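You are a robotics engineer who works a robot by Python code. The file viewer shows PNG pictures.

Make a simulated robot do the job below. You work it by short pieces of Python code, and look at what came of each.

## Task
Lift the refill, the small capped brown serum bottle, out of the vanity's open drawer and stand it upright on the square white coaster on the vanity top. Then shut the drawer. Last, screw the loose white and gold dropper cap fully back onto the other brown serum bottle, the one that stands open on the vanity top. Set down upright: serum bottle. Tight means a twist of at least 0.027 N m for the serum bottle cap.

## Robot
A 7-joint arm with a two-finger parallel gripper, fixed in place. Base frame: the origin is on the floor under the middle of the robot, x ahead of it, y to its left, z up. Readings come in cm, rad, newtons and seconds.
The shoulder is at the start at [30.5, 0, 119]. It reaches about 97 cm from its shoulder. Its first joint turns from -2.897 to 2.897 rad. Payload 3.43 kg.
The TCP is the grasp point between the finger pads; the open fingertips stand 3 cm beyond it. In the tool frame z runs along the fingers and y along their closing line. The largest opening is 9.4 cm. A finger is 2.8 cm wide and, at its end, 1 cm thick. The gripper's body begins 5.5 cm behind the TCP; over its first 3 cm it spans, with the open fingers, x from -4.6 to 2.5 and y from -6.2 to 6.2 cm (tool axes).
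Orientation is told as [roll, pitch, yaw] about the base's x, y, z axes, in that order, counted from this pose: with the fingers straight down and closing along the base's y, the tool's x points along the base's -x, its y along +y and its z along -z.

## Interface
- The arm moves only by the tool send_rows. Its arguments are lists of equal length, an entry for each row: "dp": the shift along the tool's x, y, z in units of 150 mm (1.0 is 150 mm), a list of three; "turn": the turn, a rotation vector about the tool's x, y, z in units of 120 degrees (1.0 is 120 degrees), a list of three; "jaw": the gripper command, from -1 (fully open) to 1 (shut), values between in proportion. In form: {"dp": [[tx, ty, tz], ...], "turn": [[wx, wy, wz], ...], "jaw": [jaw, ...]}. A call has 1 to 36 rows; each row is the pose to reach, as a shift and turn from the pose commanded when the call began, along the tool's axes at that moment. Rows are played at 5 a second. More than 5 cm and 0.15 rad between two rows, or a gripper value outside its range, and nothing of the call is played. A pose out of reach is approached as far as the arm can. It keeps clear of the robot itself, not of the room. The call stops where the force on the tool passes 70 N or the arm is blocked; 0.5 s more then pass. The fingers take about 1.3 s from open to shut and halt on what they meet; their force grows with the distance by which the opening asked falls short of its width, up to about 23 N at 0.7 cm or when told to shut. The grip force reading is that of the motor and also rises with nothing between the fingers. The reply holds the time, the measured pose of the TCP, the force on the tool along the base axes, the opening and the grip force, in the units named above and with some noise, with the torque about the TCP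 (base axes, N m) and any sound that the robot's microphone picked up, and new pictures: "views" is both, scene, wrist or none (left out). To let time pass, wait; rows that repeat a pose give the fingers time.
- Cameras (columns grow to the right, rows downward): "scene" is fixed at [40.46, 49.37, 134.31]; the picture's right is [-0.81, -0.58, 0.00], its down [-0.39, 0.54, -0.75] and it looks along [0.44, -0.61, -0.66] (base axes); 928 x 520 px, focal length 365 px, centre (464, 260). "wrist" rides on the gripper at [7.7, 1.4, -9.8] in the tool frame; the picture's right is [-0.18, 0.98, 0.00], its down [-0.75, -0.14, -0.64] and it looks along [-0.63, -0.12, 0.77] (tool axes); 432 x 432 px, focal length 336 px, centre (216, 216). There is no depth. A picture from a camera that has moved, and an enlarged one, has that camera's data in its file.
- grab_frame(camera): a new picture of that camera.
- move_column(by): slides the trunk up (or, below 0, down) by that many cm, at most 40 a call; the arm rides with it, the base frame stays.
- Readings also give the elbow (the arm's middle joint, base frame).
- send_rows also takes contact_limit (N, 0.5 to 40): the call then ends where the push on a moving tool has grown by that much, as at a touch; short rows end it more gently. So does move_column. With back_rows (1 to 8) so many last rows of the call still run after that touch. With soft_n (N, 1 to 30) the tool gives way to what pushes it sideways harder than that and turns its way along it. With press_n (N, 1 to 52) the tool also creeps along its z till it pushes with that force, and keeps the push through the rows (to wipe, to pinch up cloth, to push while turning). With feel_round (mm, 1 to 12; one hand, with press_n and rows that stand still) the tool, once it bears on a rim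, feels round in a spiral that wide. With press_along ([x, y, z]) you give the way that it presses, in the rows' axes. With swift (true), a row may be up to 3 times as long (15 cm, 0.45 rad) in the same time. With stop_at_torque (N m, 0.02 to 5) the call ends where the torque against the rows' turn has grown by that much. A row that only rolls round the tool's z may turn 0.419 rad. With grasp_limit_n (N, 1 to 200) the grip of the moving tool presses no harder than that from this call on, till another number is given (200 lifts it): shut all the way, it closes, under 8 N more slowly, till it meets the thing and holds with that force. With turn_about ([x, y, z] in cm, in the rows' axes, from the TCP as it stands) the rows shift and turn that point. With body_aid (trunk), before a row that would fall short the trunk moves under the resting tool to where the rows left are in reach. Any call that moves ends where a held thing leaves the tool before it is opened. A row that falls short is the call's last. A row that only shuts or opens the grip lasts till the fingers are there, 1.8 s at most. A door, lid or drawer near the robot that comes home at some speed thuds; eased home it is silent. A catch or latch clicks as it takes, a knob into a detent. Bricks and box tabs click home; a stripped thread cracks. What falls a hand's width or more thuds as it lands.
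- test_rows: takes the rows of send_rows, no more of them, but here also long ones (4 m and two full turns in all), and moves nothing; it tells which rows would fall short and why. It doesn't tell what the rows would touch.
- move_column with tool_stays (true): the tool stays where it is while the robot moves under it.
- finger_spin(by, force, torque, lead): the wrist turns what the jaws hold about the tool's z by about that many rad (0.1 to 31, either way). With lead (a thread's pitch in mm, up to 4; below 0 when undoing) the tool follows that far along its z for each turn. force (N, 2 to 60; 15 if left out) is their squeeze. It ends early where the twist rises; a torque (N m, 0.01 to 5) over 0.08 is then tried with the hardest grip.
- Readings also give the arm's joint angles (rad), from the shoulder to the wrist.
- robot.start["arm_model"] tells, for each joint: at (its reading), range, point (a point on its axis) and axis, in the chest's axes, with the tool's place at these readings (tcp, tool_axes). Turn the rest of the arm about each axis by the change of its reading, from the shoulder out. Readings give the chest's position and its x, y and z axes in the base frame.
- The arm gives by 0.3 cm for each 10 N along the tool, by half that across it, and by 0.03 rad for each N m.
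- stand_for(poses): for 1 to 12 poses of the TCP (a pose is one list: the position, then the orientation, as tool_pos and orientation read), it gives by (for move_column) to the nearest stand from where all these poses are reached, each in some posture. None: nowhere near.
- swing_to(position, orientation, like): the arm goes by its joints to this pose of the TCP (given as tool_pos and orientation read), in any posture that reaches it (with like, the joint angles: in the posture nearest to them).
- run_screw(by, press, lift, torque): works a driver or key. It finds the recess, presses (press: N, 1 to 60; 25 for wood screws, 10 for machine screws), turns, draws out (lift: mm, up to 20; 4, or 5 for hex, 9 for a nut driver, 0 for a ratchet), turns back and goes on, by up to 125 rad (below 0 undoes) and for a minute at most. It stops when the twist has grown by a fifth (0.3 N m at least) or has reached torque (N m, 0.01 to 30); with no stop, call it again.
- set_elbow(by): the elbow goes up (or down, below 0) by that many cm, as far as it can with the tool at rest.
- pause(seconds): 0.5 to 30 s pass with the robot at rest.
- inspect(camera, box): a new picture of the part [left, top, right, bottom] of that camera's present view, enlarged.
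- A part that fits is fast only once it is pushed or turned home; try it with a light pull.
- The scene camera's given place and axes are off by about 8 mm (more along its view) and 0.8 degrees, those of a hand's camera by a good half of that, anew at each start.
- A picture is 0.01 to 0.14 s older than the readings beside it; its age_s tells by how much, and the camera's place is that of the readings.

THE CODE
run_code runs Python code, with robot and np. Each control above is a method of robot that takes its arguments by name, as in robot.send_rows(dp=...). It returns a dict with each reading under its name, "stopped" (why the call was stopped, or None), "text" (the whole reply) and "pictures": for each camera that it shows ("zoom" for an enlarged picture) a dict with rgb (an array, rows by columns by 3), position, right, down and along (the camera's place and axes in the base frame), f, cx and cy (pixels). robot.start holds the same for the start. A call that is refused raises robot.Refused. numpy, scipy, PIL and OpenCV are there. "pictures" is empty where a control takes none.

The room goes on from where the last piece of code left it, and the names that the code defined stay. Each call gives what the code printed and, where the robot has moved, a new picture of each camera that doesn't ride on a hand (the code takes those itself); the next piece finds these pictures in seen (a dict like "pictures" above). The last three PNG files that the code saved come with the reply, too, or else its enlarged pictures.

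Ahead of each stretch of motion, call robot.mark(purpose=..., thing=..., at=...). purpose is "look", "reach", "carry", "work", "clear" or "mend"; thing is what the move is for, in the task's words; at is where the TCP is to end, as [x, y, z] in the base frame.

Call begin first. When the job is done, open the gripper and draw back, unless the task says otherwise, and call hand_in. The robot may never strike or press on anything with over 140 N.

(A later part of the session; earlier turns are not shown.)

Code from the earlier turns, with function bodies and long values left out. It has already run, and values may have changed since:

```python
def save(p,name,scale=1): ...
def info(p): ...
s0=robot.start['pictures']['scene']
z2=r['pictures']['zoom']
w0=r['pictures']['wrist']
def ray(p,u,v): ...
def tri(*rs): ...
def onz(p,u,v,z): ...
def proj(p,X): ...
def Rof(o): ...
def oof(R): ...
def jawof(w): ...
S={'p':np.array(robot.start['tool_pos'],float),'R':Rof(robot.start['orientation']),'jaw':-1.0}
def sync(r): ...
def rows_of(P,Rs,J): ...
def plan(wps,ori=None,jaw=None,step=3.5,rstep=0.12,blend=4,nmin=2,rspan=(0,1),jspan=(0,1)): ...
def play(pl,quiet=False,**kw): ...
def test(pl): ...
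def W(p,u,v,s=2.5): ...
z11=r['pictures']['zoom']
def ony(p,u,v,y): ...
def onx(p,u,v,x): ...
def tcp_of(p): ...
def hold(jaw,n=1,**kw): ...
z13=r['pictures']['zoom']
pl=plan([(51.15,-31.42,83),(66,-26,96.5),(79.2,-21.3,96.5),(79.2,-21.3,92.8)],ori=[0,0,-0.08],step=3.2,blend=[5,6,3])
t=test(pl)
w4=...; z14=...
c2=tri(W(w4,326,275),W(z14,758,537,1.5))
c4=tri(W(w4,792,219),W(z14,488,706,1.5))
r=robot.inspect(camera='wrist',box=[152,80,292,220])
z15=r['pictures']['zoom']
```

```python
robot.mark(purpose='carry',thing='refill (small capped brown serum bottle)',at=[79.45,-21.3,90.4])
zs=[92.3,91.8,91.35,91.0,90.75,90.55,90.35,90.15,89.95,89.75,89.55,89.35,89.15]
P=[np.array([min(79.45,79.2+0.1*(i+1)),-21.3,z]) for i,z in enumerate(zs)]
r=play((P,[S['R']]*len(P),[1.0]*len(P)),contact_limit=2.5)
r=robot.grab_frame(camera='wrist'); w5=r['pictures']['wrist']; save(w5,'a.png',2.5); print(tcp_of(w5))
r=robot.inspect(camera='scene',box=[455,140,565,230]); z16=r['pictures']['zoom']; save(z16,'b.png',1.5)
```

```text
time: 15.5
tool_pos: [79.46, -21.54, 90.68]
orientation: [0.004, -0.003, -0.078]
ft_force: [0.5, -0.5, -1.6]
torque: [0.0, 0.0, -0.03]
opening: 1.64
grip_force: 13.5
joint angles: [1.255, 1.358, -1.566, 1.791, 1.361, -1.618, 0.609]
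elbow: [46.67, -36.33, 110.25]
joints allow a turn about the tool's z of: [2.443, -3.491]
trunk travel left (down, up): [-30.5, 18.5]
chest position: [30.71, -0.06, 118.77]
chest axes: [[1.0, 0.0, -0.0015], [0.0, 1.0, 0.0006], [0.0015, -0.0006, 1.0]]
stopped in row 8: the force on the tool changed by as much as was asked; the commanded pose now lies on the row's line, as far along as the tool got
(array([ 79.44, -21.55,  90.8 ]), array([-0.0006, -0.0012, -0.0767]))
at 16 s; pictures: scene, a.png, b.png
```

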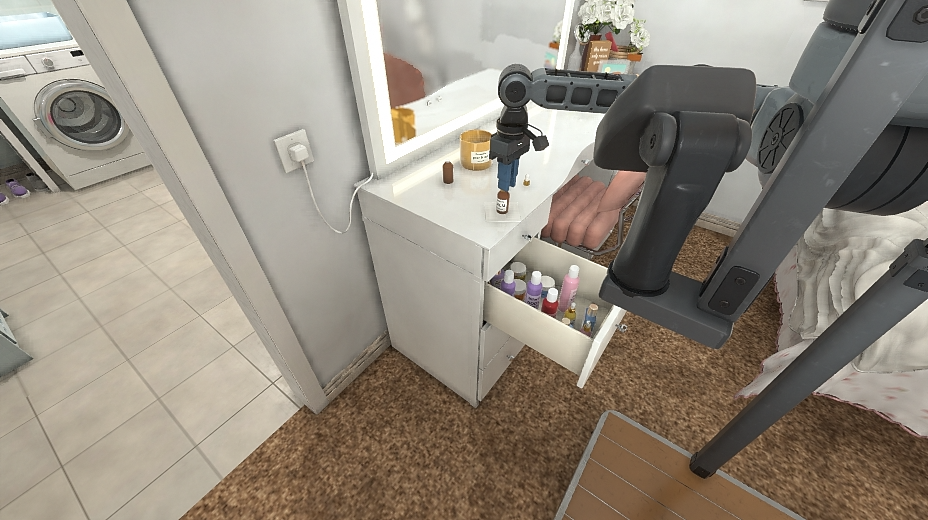

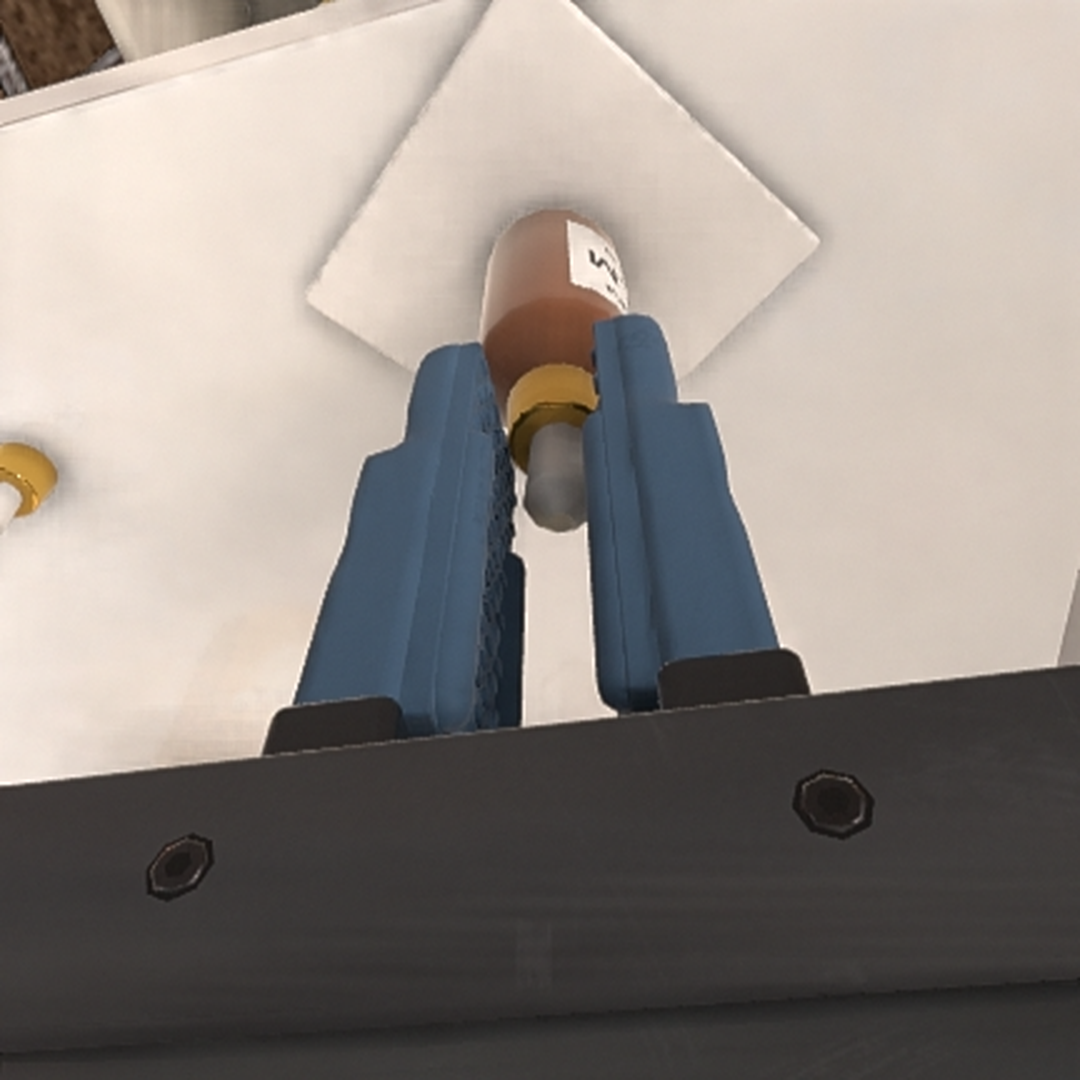

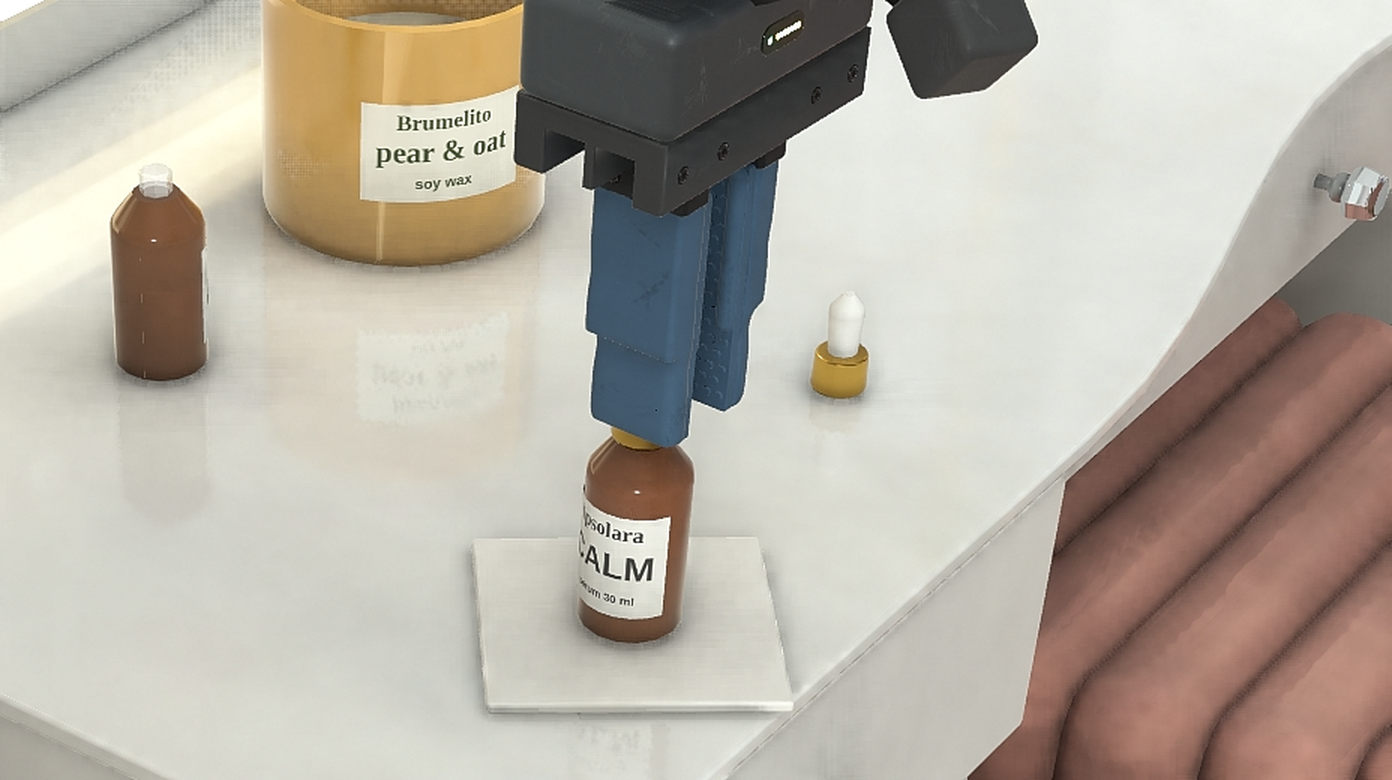

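```python
S['R']=Rof([0,0,-0.08]); S['p']=np.array([79.45,-21.5,90.72])
pl=plan([(78.5,-21.5,97),(62,-24.5,93),(38.5,-27.5,79),(39.0,-27.5,65.5)],ori=[0,-0.785,-0.035],step=4.5,blend=[3,8,6],rspan=(0.15,0.85))
t=test(pl)
t=test(plan([(78.5,-21.5,97),(62,-24.5,93),(38.5,-27.5,79),(39.0,-27.5,65.5),(71,-28.6,65.5)],ori=[0,-0.785,-0.035],step=4.5,blend=[3,8,6,0.1],rspan=(0.1,0.57)))
for z in [0,30,50,60]: print('bed',onz(s0,775,330,z),onz(s0,830,215,z))
print(onz(s0,608,410,20),onz(s0,608,410,30))
```

```text
18 would fall short: row 11, 12, 13, 14, 15, 16, 17, 18 (row 11: the arm would meet the robot's body; short by 4.3 cm and 0.07 rad; another posture of the arm reaches the last pose; with body_aid the robot looks for a place from which the rows are in reach)
27 would fall short: row 12, 13, 14, 15, 16, 17, 18, 19, 20 (row 12: the arm would meet the robot's body; short by 4.1 cm and 0.07 rad; another posture of the arm reaches the last pose; with body_aid the robot looks for a place from which the rows are in reach)
bed [ -14.06 -118.58    0.  ] [ -37.01 -249.57    0.  ]
bed [ -1.88 -81.07  30.  ] [ -19.7 -182.8   30. ]
bed [  6.24 -56.06  50.  ] [  -8.17 -138.28   50.  ]
bed [ 10.3  -43.55  60.  ] [  -2.4  -116.03   60.  ]
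[ 35.79 -23.83  20.  ] [ 36.2  -17.43  30.  ]
at 16 s; pictures: scene
```

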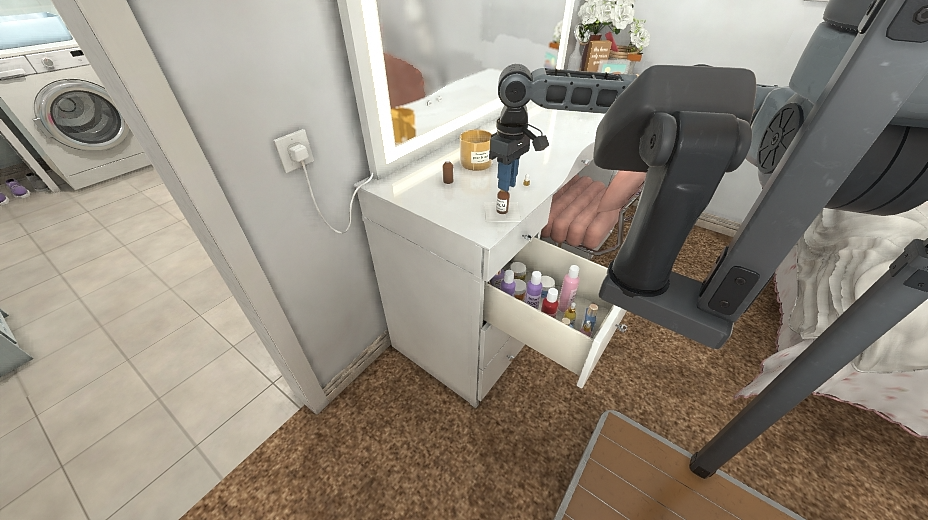

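```python
for name,wps,o,rs in [
 ('A',[(78.5,-21.5,97),(64,-28,92),(38.5,-33,76),(39.0,-30,65.5)],[0,-0.785,-0.035],(0.15,0.95)),
 ('B',[(78.5,-21.5,97),(64,-28,92),(39.5,-32,75),(39.8,-30,66.5)],[0,-0.45,-0.035],(0.15,0.95)),
 ('C',[(78.5,-21.5,97),(64,-30,92),(39.5,-40,76),(39.3,-31,65.5)],[0,-0.7,-0.035],(0.15,0.95)),
 ('D',[(78.5,-21.5,97),(64,-28,92),(39.8,-32,75),(39.8,-30,68)],[0,-0.25,-0.035],(0.15,0.95)),
 ]:
    print(name);test(plan(wps,ori=o,step=4.5,blend=[3,8,4],rspan=rs))
```

```text
A
18 would fall short: row 11, 13, 14, 15, 16, 17, 18 (row 11: the arm would meet the robot's body; short by 0.8 cm and 0.017 rad; another posture of the arm reaches the last pose; with body_aid the robot looks for a place from which the rows are in reach)
B
17 would fall short: row 12, 14, 15, 16, 17 (row 12: the arm would meet the robot's body; short by 1.1 cm and 0.017 rad; another posture of the arm reaches the last pose; with body_aid the robot looks for a place from which the rows are in reach)
C
19 would fall short: row 13, 14, 15, 16, 17, 18, 19 (row 13: the arm would meet the robot's body; short by 4.1 cm and 0.052 rad; another posture of the arm reaches the last pose; with body_aid the robot looks for a place from which the rows are in reach)
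D
17 would fall short: row 15, 16, 17 (row 15: the arm would meet the robot's body; short by 0.9 cm and 0.0 rad; another posture of the arm reaches the last pose; with body_aid the robot looks for a place from which the rows are in reach)
at 16 s; pictures: scene
```

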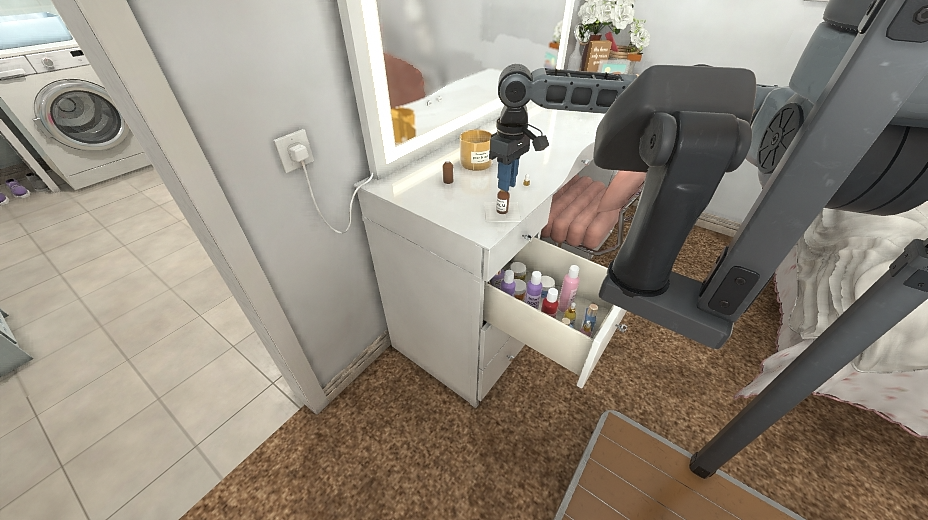

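```python
def push_plan(c0,c1,p0,p1,yaw,n,a=0.2,tilt=(0.1,0.95)):
    t=np.arange(1,n+1)/n;v=1/(1-a)
    u=np.where(t<a,v*t*t/(2*a),np.where(t>1-a,1-v*(1-t)**2/(2*a),v*(t-a/2)))
    Rs=[Rof([0,p0+(p1-p0)*np.clip((x-tilt[0])/(tilt[1]-tilt[0]),0,1),yaw]) for x in u]
    P=[np.array(c0)+(np.array(c1)-np.array(c0))*x-R@np.array([-1.4,0,3]) for x,R in zip(u,Rs)]
    return P,Rs,[S['jaw']]*n
for y in [-28,-30]:
  for p0 in [0,-0.1]:
    a=plan([(78.5,-21.5,97),(64,-26,92),(40.7,y,77),(40.7,y,68.3)],ori=[0,p0,-0.035],step=4.5,blend=[3,8,4],rspan=(0.15,0.95))
    c0=a[0][-1]+a[1][-1]@np.array([-1.4,0,3])
    b=push_plan(c0,c0+np.array([31.5,-1.1,0]),p0,-0.785,-0.035,16)
    print(y,p0,c0);test((list(a[0])+b[0],a[1]+b[1],list(a[2])+b[2]))
```

```text
-28 0 [ 42.09914259 -28.04899     65.3       ]
32 every row is in reach
-28 -0.1 [ 42.39146953 -28.05922562  65.45475429]
32 every row is in reach
-30 0 [ 42.09914259 -30.04899     65.3       ]
32 every row is in reach
-30 -0.1 [ 42.39146953 -30.05922562  65.45475429]
32 every row is in reach
at 16 s; pictures: scene
```

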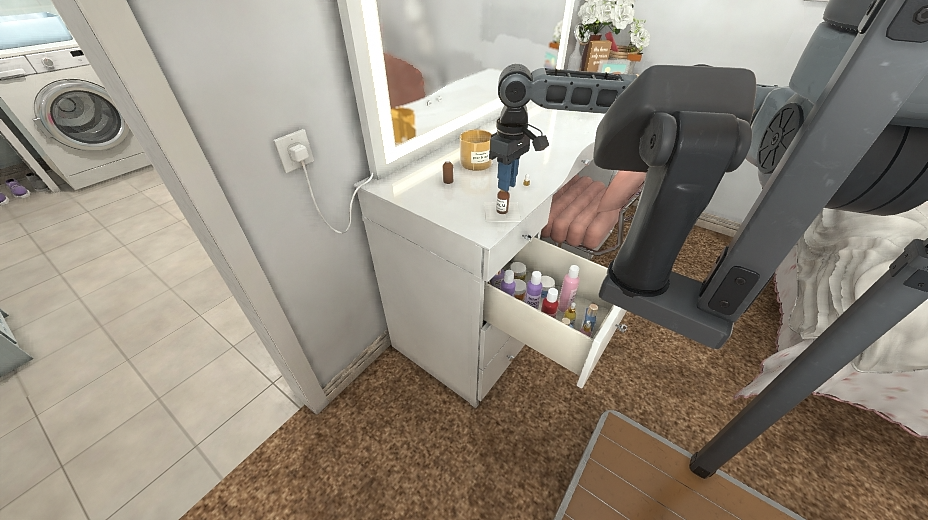

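```python
robot.mark(purpose='clear',thing='refill (small capped brown serum bottle)',at=[79.45,-21.5,90.72])
r=hold(jawof(4.0))
r=robot.grab_frame(camera='wrist'); w6=r['pictures']['wrist']; save(w6,'c.png',1.5)
a=plan([(78.5,-21.5,97),(64,-26,92),(40.5,-28,77),(40.5,-28,68.0)],ori=[0,-0.1,-0.035],step=4.5,blend=[3,8,4],rspan=(0.15,0.95))
t=test(a)
if 'every row' in t['text']:
    robot.mark(purpose='reach',thing='drawer',at=[40.5,-28,68.0])
    r=play(a)
    r=robot.grab_frame(camera='wrist'); w7=r['pictures']['wrist']; save(w7,'a.png',2.5); print(tcp_of(w7))
    r=robot.inspect(camera='scene',box=[455,140,565,230]); z17=r['pictures']['zoom']; save(z17,'b.png',1.5)
```

```text
time: 16.5
tool_pos: [79.49, -21.51, 90.7]
orientation: [0.004, -0.002, -0.078]
ft_force: [0.7, 0.6, 0.3]
mean force: [-0.04, -0.14, -0.14]
torque: [0.0, 0.0, -0.02]
opening: 3.94
grip_force: 0.1
joint angles: [1.253, 1.358, -1.566, 1.789, 1.363, -1.618, 0.609]
elbow: [46.67, -36.33, 110.25]
joints allow a turn about the tool's z of: [2.443, -3.491]
trunk travel left (down, up): [-30.5, 18.5]
chest position: [30.71, -0.06, 118.78]
chest axes: [[1.0, 0.0, -0.0015], [0.0, 1.0, 0.0006], [0.0015, -0.0006, 1.0]]
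16 every row is in reach
time: 21.1
tool_pos: [40.53, -27.83, 67.93]
orientation: [0.0, -0.1, -0.032]
ft_force: [-0.6, 0.3, -0.5]
torque: [0.03, -0.01, 0.01]
opening: 3.94
grip_force: 0.0
joint angles: [2.107, 1.47, -2.506, 2.187, 0.77, -0.841, 0.457]
elbow: [12.02, -35.33, 112.13]
joints allow a turn about the tool's z of: [0.0, -3.491]
trunk travel left (down, up): [-30.5, 18.5]
chest position: [30.6, -0.2, 118.92]
chest axes: [[1.0, 0.0, -0.0009], [0.0, 1.0, 0.0007], [0.0009, -0.0007, 1.0]]
(array([ 40.46, -27.85,  67.89]), array([-0.0017, -0.0965, -0.0298]))
at 21 s; pictures: scene, c.png, a.png, b.png
```

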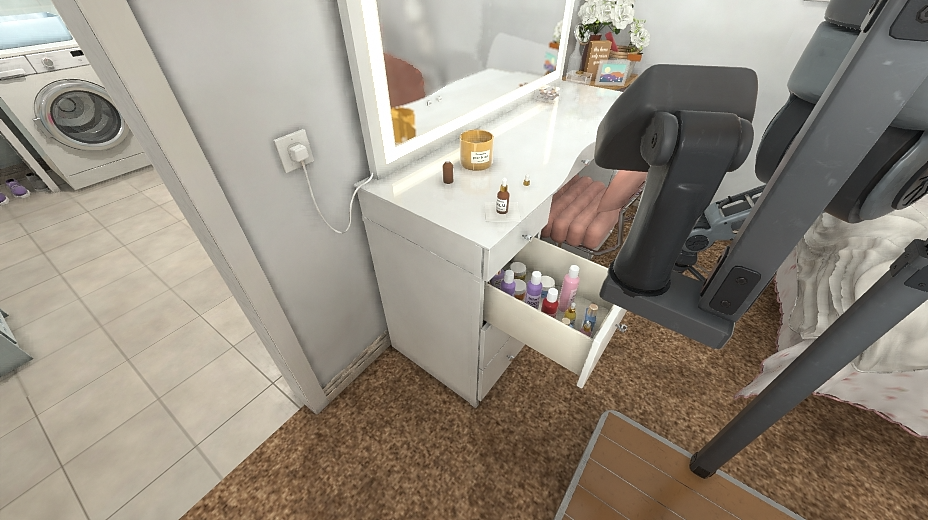

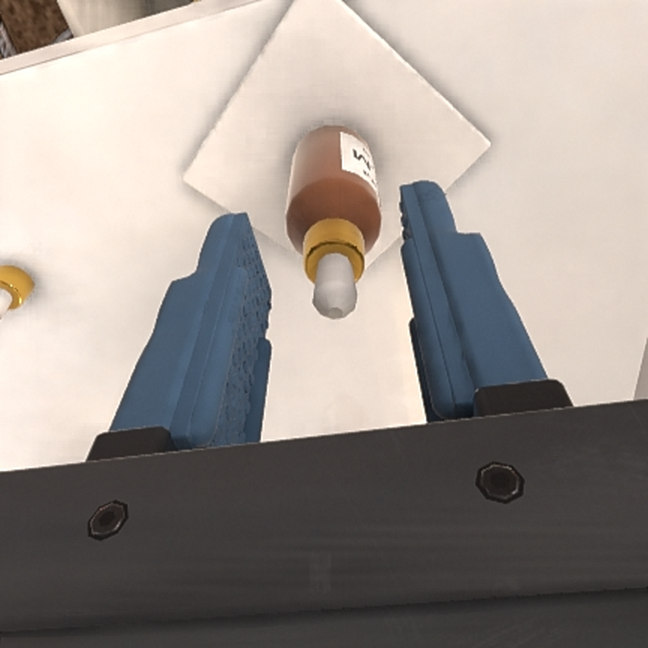

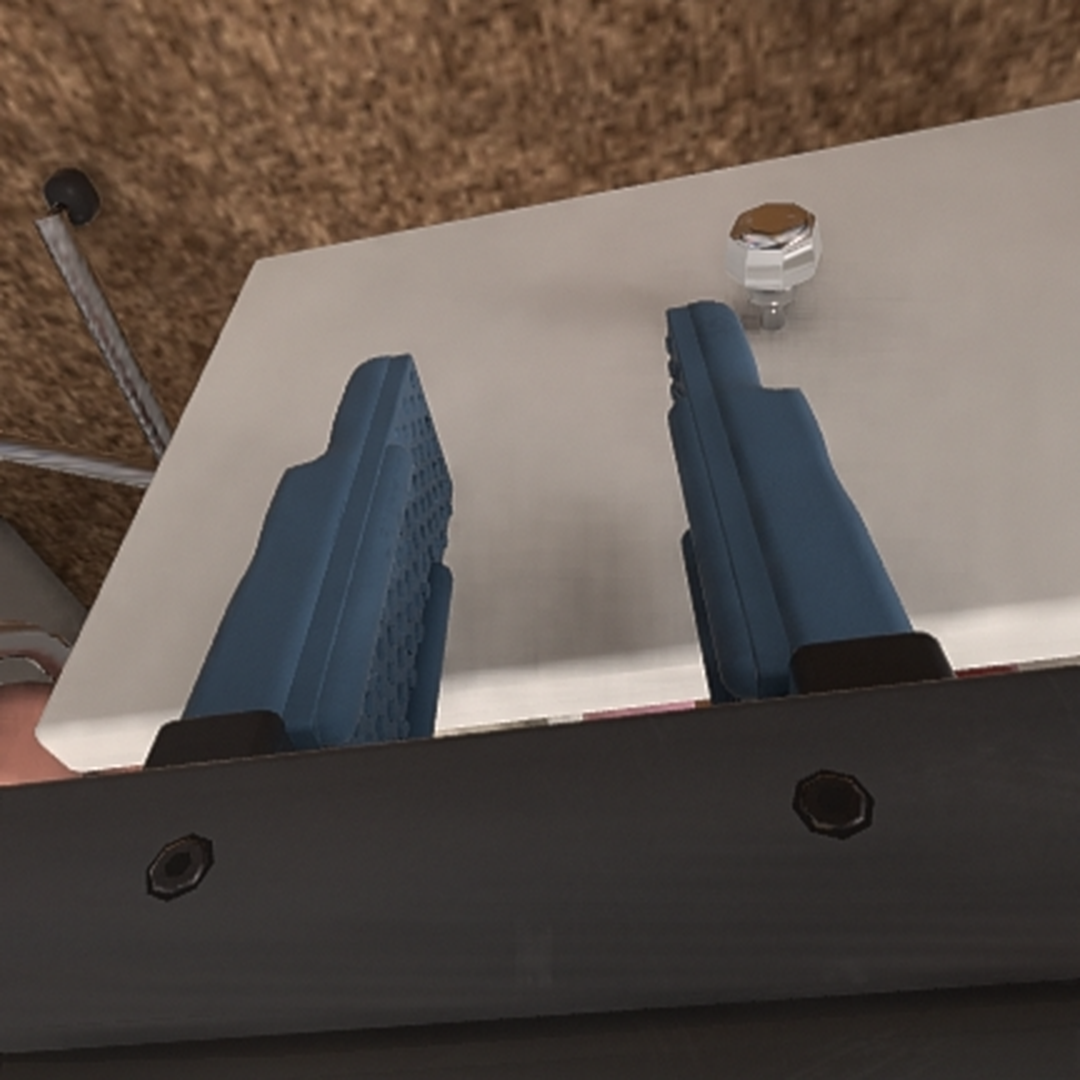

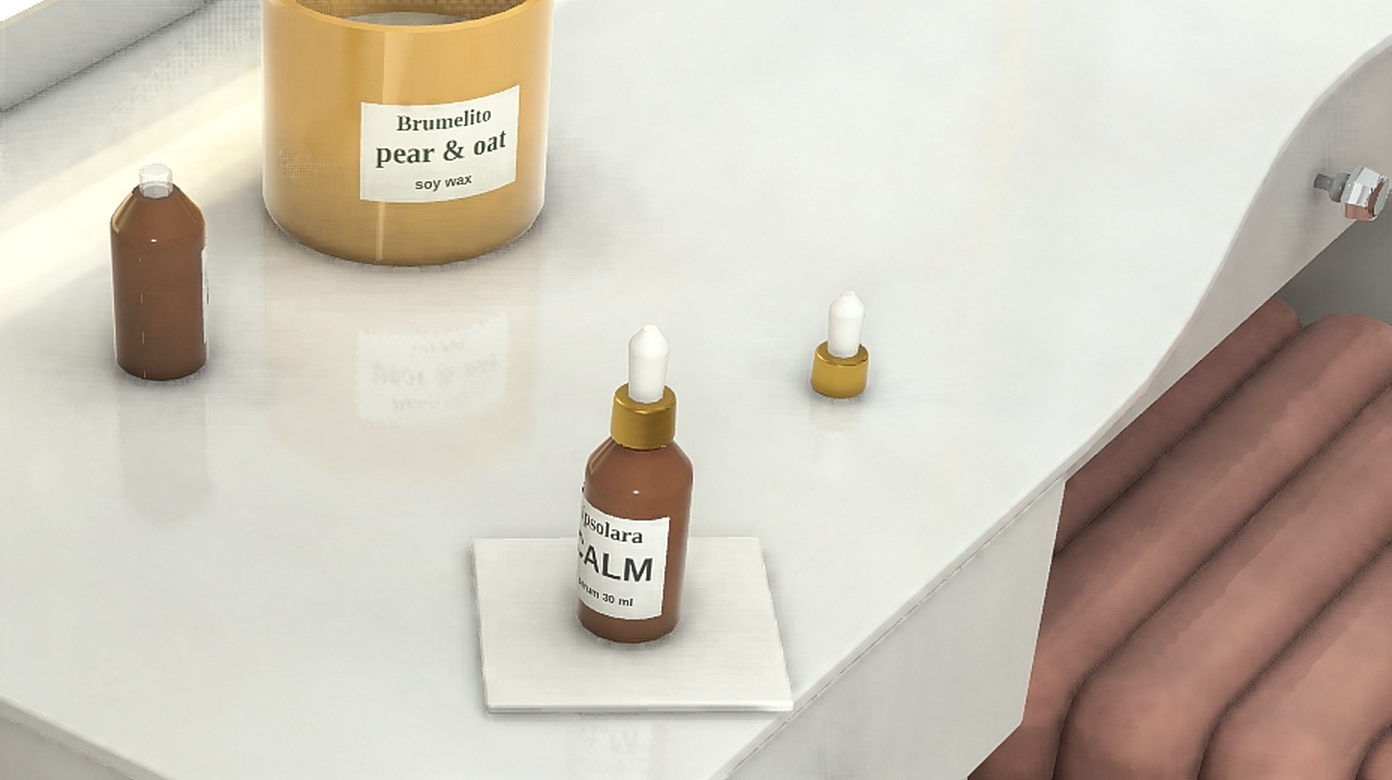

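```python
print('knob',tri(W(w7,773,250),W(z11,1160,382,1.5)),tri(W(w7,772,322),W(z11,1120,365,1.5)))
CORN=np.array([-1.4,0,3]);DIR=np.array([np.cos(0.035),-np.sin(0.035),0])
c0=S['p']+S['R']@CORN
st=np.array([0.45]*5+[0.7,1.0,1.3]+[1.6]*12+[1.3,1.0,0.7,0.5]);s=np.cumsum(st)
Rs=[Rof([0,-0.1-0.685*np.clip((x-3)/(s[-1]-4),0,1),-0.035]) for x in s]
P=[c0+DIR*x-R@CORN for x,R in zip(s,Rs)]
pl=(P,Rs,[S['jaw']]*len(P));print(c0+DIR*s[-1])
t=test(pl)
if 'every row' in t['text']:
    robot.mark(purpose='work',thing='drawer',at=[70.3,-29.1,66.3])
    r=play(pl)
    r=robot.grab_frame(camera='wrist'); w8=r['pictures']['wrist']; save(w8,'a.png',2); print(tcp_of(w8))
    r=robot.inspect(camera='scene',box=[450,180,640,350]); z18=r['pictures']['zoom']; save(z18,'b.png',1.5)
```

```text
knob (array([ 41.72, -22.56,  59.01]), [0.1, 0.1]) (array([ 43.59, -22.58,  58.93]), [0.15, 0.15])
[ 70.1243519  -29.03727591  65.15475429]
24 every row is in reach
time: 26.4
tool_pos: [67.1, -28.87, 66.28]
orientation: [0.0, -0.781, -0.033]
ft_force: [-3.9, -0.9, -1.0]
torque: [-0.01, 0.11, 0.01]
opening: 3.91
grip_force: 0.1
joint angles: [2.009, 0.991, -2.192, 1.843, 0.511, -0.49, 0.394]
elbow: [19.46, -30.82, 95.01]
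joints allow a turn about the tool's z of: [3.665, -4.887]
trunk travel left (down, up): [-30.5, 18.5]
chest position: [30.62, -0.17, 118.85]
chest axes: [[1.0, 0.0, -0.0011], [0.0, 1.0, 0.0007], [0.0011, -0.0007, 1.0]]
(array([ 67.05, -28.96,  66.33]), array([-0.0047, -0.7772, -0.0302]))
at 26 s; pictures: scene, a.png, b.png
```

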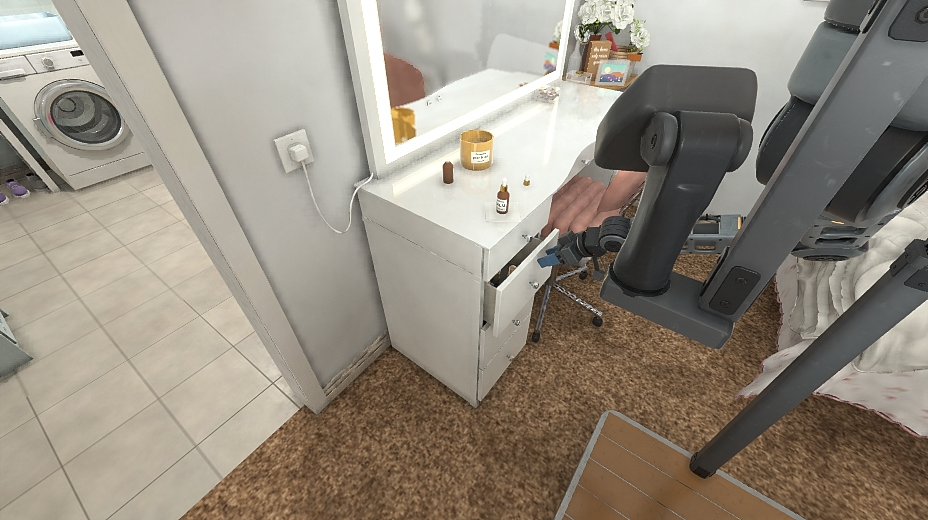

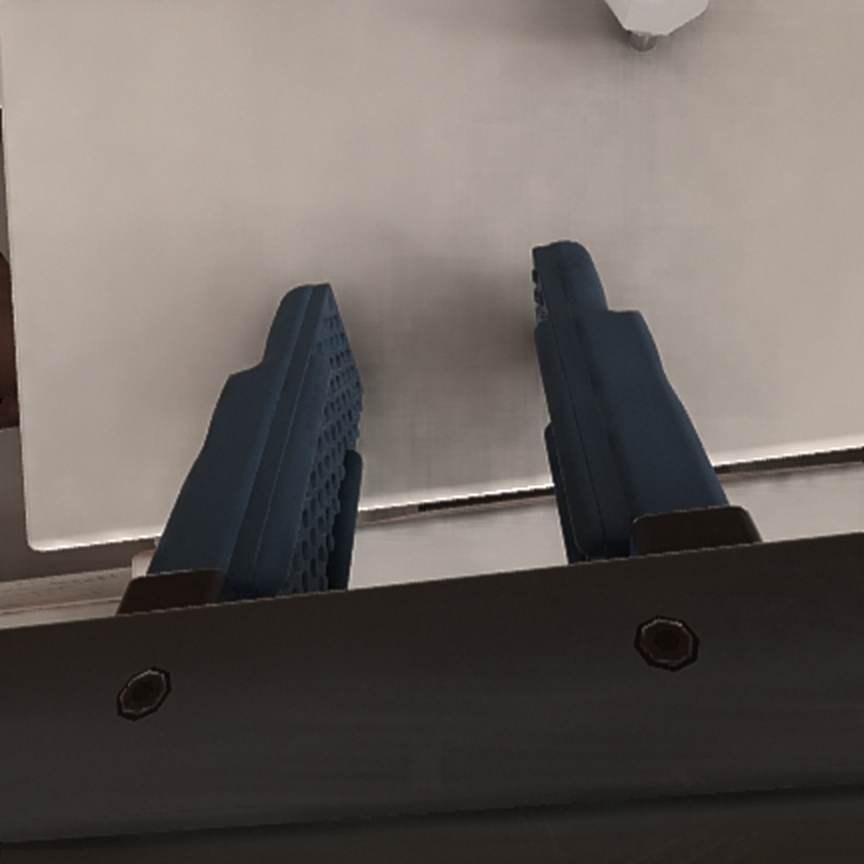

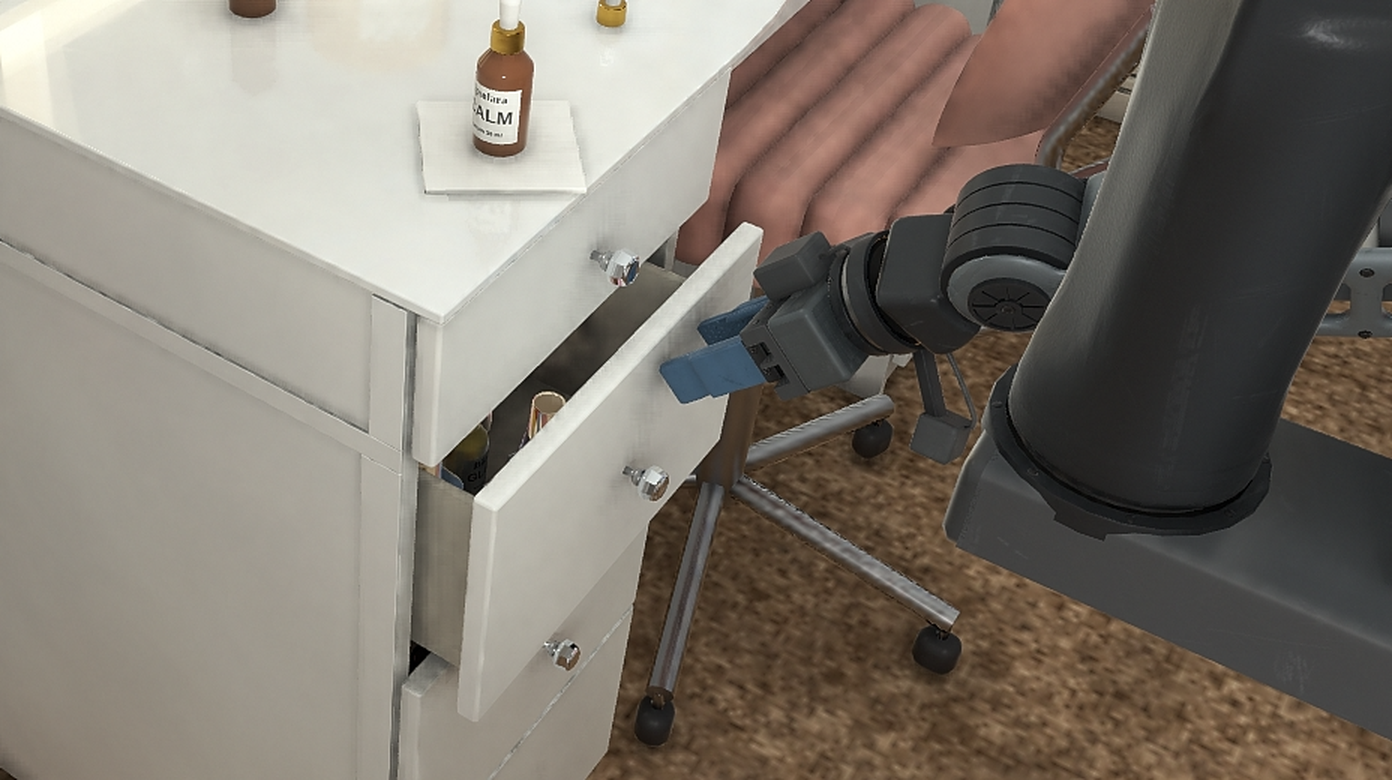

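```python
s=np.cumsum([0.5]*5+[0.3]*12)
P=[S['p']+DIR*x for x in s];Rk=S['R']
robot.mark(purpose='work',thing='drawer',at=[71.0,-29.1,66.3])
r=play((P,[Rk]*len(P),[S['jaw']]*len(P)),contact_limit=8);S['R']=Rk
r=robot.grab_frame(camera='wrist'); w9=r['pictures']['wrist']; save(w9,'a.png',2); print(tcp_of(w9))
r=robot.inspect(camera='scene',box=[450,200,600,380]); z19=r['pictures']['zoom']; save(z19,'b.png',1.5)
```

```text
time: 29.5
tool_pos: [71.24, -29.02, 66.29]
orientation: [0.002, -0.781, -0.033]
ft_force: [-1.9, -0.6, 1.2]
torque: [0.0, 0.02, 0.03]
opening: 3.96
grip_force: 0.1
joint angles: [1.895, 0.963, -2.112, 1.773, 0.536, -0.513, 0.403]
elbow: [23.74, -31.2, 94.22]
joints allow a turn about the tool's z of: [3.665, -5.061]
trunk travel left (down, up): [-30.5, 18.5]
chest position: [30.62, -0.16, 118.85]
chest axes: [[1.0, 0.0, -0.0011], [0.0, 1.0, 0.0006], [0.0011, -0.0006, 1.0]]
heard: thud
stopped in row 13: the force on the tool changed by as much as was asked; the commanded pose now lies on the row's line, as far along as the tool got
(array([ 71.46, -29.02,  66.46]), array([-0.0024, -0.7783, -0.0331]))
at 30 s; pictures: scene, a.png, b.png
```

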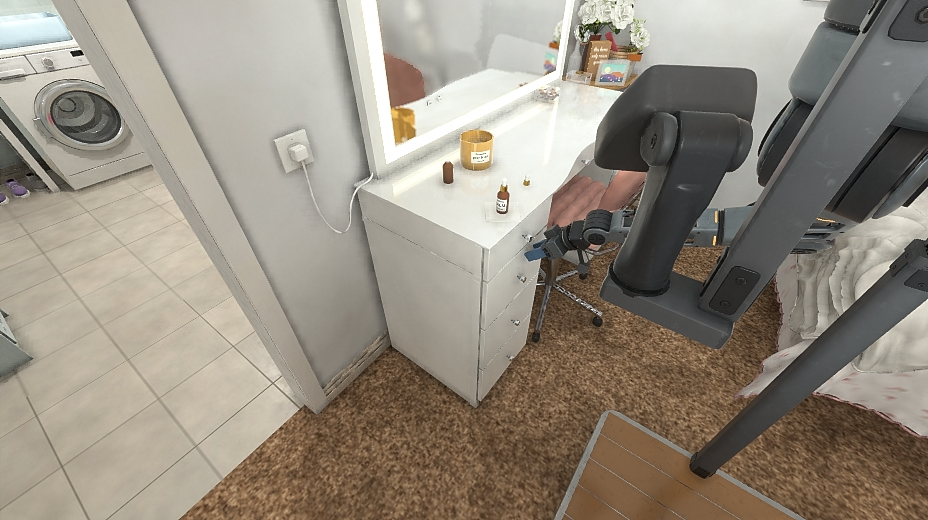

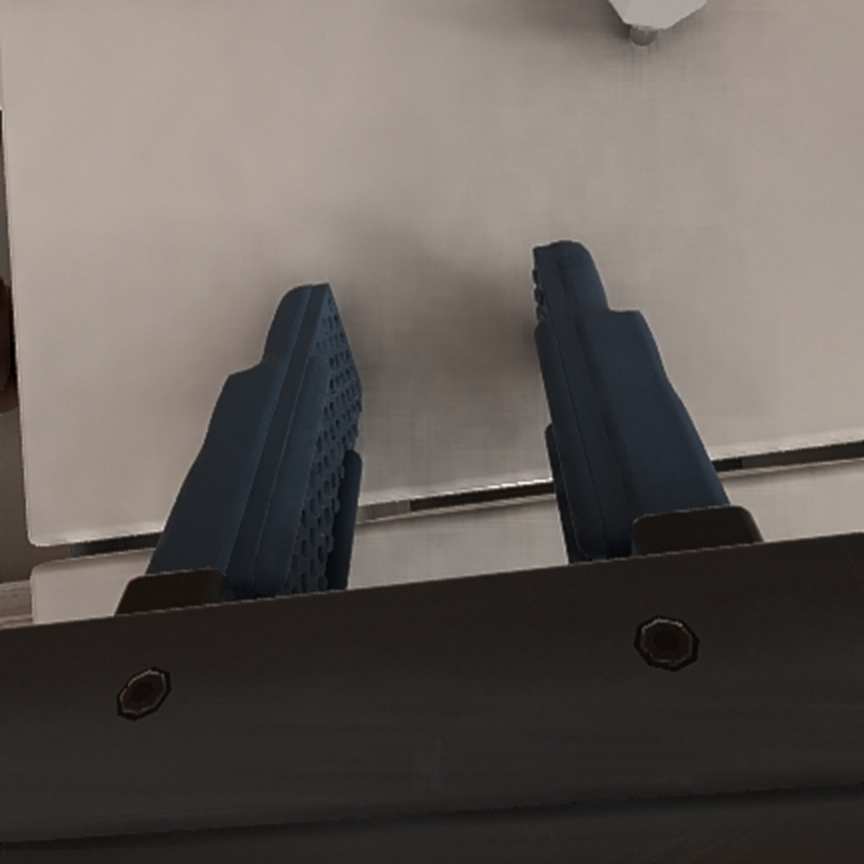

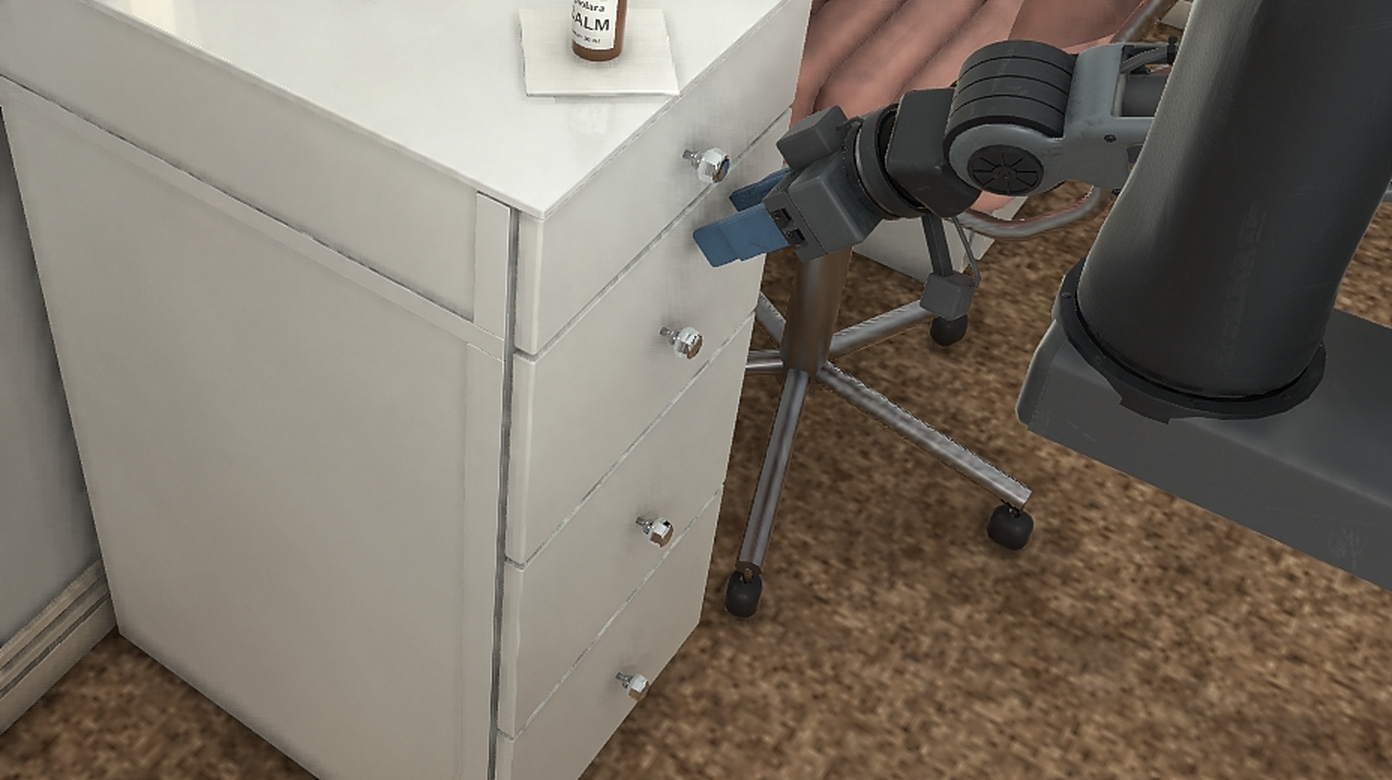

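```python
print('chair hub',tri(W(z18,728,480,1.5),W(w0,148,160,2)))
print('chair back lower corner',[onz(z18,935/1.5,143/1.5,z) for z in (55,60,65,70)])
print('mirror foot',onz(s0,380,178,80.8),onz(z2,0,258,80.8),onz(z2,310,105,80.8))
for yaw in [1.5,2.0,2.8]:
    a=plan([(63,-30,71),(64,-33,91),(80.9,-37.3,94),(80.9,-37.3,89)],ori=[0,0,yaw],step=4,rstep=0.14,blend=[4,8,3],rspan=(0.08,0.95))
    print(yaw,len(a[0]))
    if len(a[0])<=36: test(a)
for y1 in [2.6,2.9,3.1,3.3]:
    a=plan([(63,-30,71),(64,-33,91),(80.9,-37.3,94),(80.9,-37.3,89)],ori=[0,0,1.5],step=8,rstep=0.3,blend=[4,8,3],rspan=(0.08,0.95))
    P=list(a[0])+[np.array(x) for x in [(80.9,-37.3,84),(82,-36,93),(90,-31,95),(100.2,-25.7,94),(100.2,-25.7,90.5)]]
    Rs=a[1]+[Rof([0,0,y]) for y in [1.5,1.8,2.3,y1,y1]]
    for y in np.arange(y1-0.5,-3.2,0.5*-1):
        P.append(P[-1]);Rs.append(Rof([0,0,y]))
    print(y1,len(a[0])+5);test((P,Rs,[0]*len(P)))
```

```text
chair hub (array([ 79.13, -71.97,  13.77]), [1.7, 1.7])
chair back lower corner [array([ 68.1 , -77.52,  55.  ]), array([ 66.36, -69.52,  60.  ]), array([ 64.62, -61.52,  65.  ]), array([ 62.87, -53.52,  70.  ])]
mirror foot [118.16 -15.53  80.8 ] [117.76 -18.45  80.8 ] [115.59 -52.12  80.8 ]
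1.5 18
18 every row is in reach
2.0 22
22 every row is in reach
2.8 30
30 every row is in reach
2.6 14
25 every row is in reach
2.9 14
26 every row is in reach
3.1 14
26 would fall short: row 13, 14 (row 13: joint 7 at its end (1 is at the shoulder); short by 0.9 cm and 0.07 rad; another posture of the arm reaches the last pose; with body_aid the robot looks for a place from which the rows are in reach)
3.3 14
26 every row is in reach
at 30 s; pictures: scene
```

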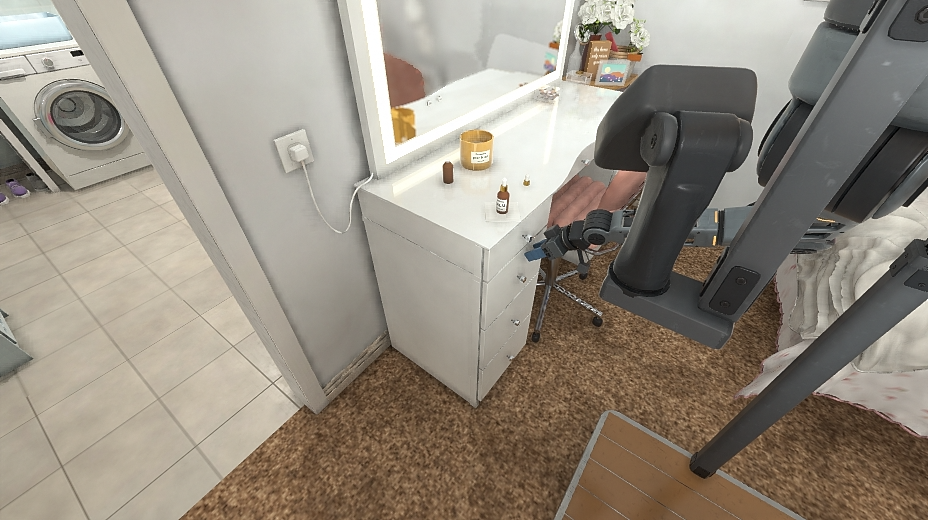

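```python
a=plan([(62.5,-30,70.5),(63.5,-33,91),(80.9,-37.3,94),(80.9,-37.3,89)],ori=[0,0,2.0],step=4,rstep=0.14,blend=[4,8,3],rspan=(0.08,0.95))
# clearance of the hand's corners from the vanity front
pts=np.array([[x,y,z] for x,y,z in [(-4.6,3,-6),(-4.6,-3,-6),(-2.5,6.2,-5.5),(-2.5,-6.2,-5.5),(2.5,6.2,-5.5),(2.5,-6.2,-5.5),(1.4,3.2,3),(-1.4,3.2,3),(1.4,-3.2,3),(-1.4,-3.2,3),(10,3.5,-9),(10,-1,-9)]])
for p,R in zip(a[0],a[1]):
    q=p+pts@R.T; m=q[q[:,2]<83]
    print(p.round(1), None if len(m)==0 else m[:,0].max().round(1), q[:,1].min().round(1),end=' | ')
robot.mark(purpose='reach',thing='white and gold dropper cap',at=[80.9,-37.3,84.1])
r=play(a)
r=robot.grab_frame(camera='wrist'); w10=r['pictures']['wrist']; save(w10,'a.png',2.5); print(tcp_of(w10))
c=proj(w10,(80.9,-37.3,82.3))
r=robot.inspect(camera='wrist',box=[int(c[0]-45),int(c[1]-45),int(c[0]+45),int(c[1]+45)]); z20=r['pictures']['zoom']; save(z20,'b.png',2)
r=robot.inspect(camera='scene',box=[490,135,570,200]); z21=r['pictures']['zoom']; save(z21,'c.png',1.5)
```

```text
[ 71.  -29.1  66.4] 74.2 -35.2 | [ 70.1 -29.1  66.8] 73.3 -35.3 | [ 68.7 -29.3  67.5] 71.9 -35.4 | [ 66.7 -29.5  68.5] 69.8 -35.8 | [ 64.4 -29.8  69.9] 67.8 -36.6 | [ 62.9 -30.2  72.3] 66.7 -37.4 | [ 62.7 -30.7  75. ] 66.7 -38.0 | [ 62.9 -31.1  77.8] 67.0 -38.5 | [ 63.  -31.5  80.6] 67.3 -40.0 | [ 63.1 -31.9  83.3] 67.5 -41.4 | [ 63.6 -32.3  86.1] 61.6 -42.7 | [ 64.7 -32.9  88.5] None -43.9 | [ 66.6 -33.6  90.5] None -44.9 | [ 69.  -34.3  91.8] None -45.8 | [ 71.6 -35.   92.4] None -46.3 | [ 74.3 -35.7  92.9] None -46.9 | [ 77.  -36.3  93.3] None -47.6 | [ 79.6 -37.   93.5] None -48.0 | [ 80.9 -37.3  91.9] None -47.9 | [ 80.9 -37.3  90.3] None -47.8 | [ 80.9 -37.3  89.3] None -47.8 | [ 80.9 -37.3  89. ] None -47.8 | time: 35.5
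tool_pos: [81.0, -37.31, 89.03]
orientation: [0.001, -0.004, 2.002]
ft_force: [0.3, -0.3, 0.3]
torque: [0.02, 0.0, -0.01]
opening: 3.97
grip_force: 0.0
joint angles: [1.297, 1.342, -1.511, 1.395, 1.339, -1.588, -1.909]
elbow: [44.85, -36.68, 109.73]
joints allow a turn about the tool's z of: [5.061, -1.047]
trunk travel left (down, up): [-30.5, 18.5]
chest position: [30.67, -0.18, 118.85]
chest axes: [[1.0, 0.0001, -0.0015], [-0.0001, 1.0, 0.0008], [0.0015, -0.0008, 1.0]]
(array([ 80.96, -37.28,  88.97]), array([-1.8000e-03, -2.6000e-03,  2.0006e+00]))
at 36 s; pictures: scene, a.png, b.png, c.png
```

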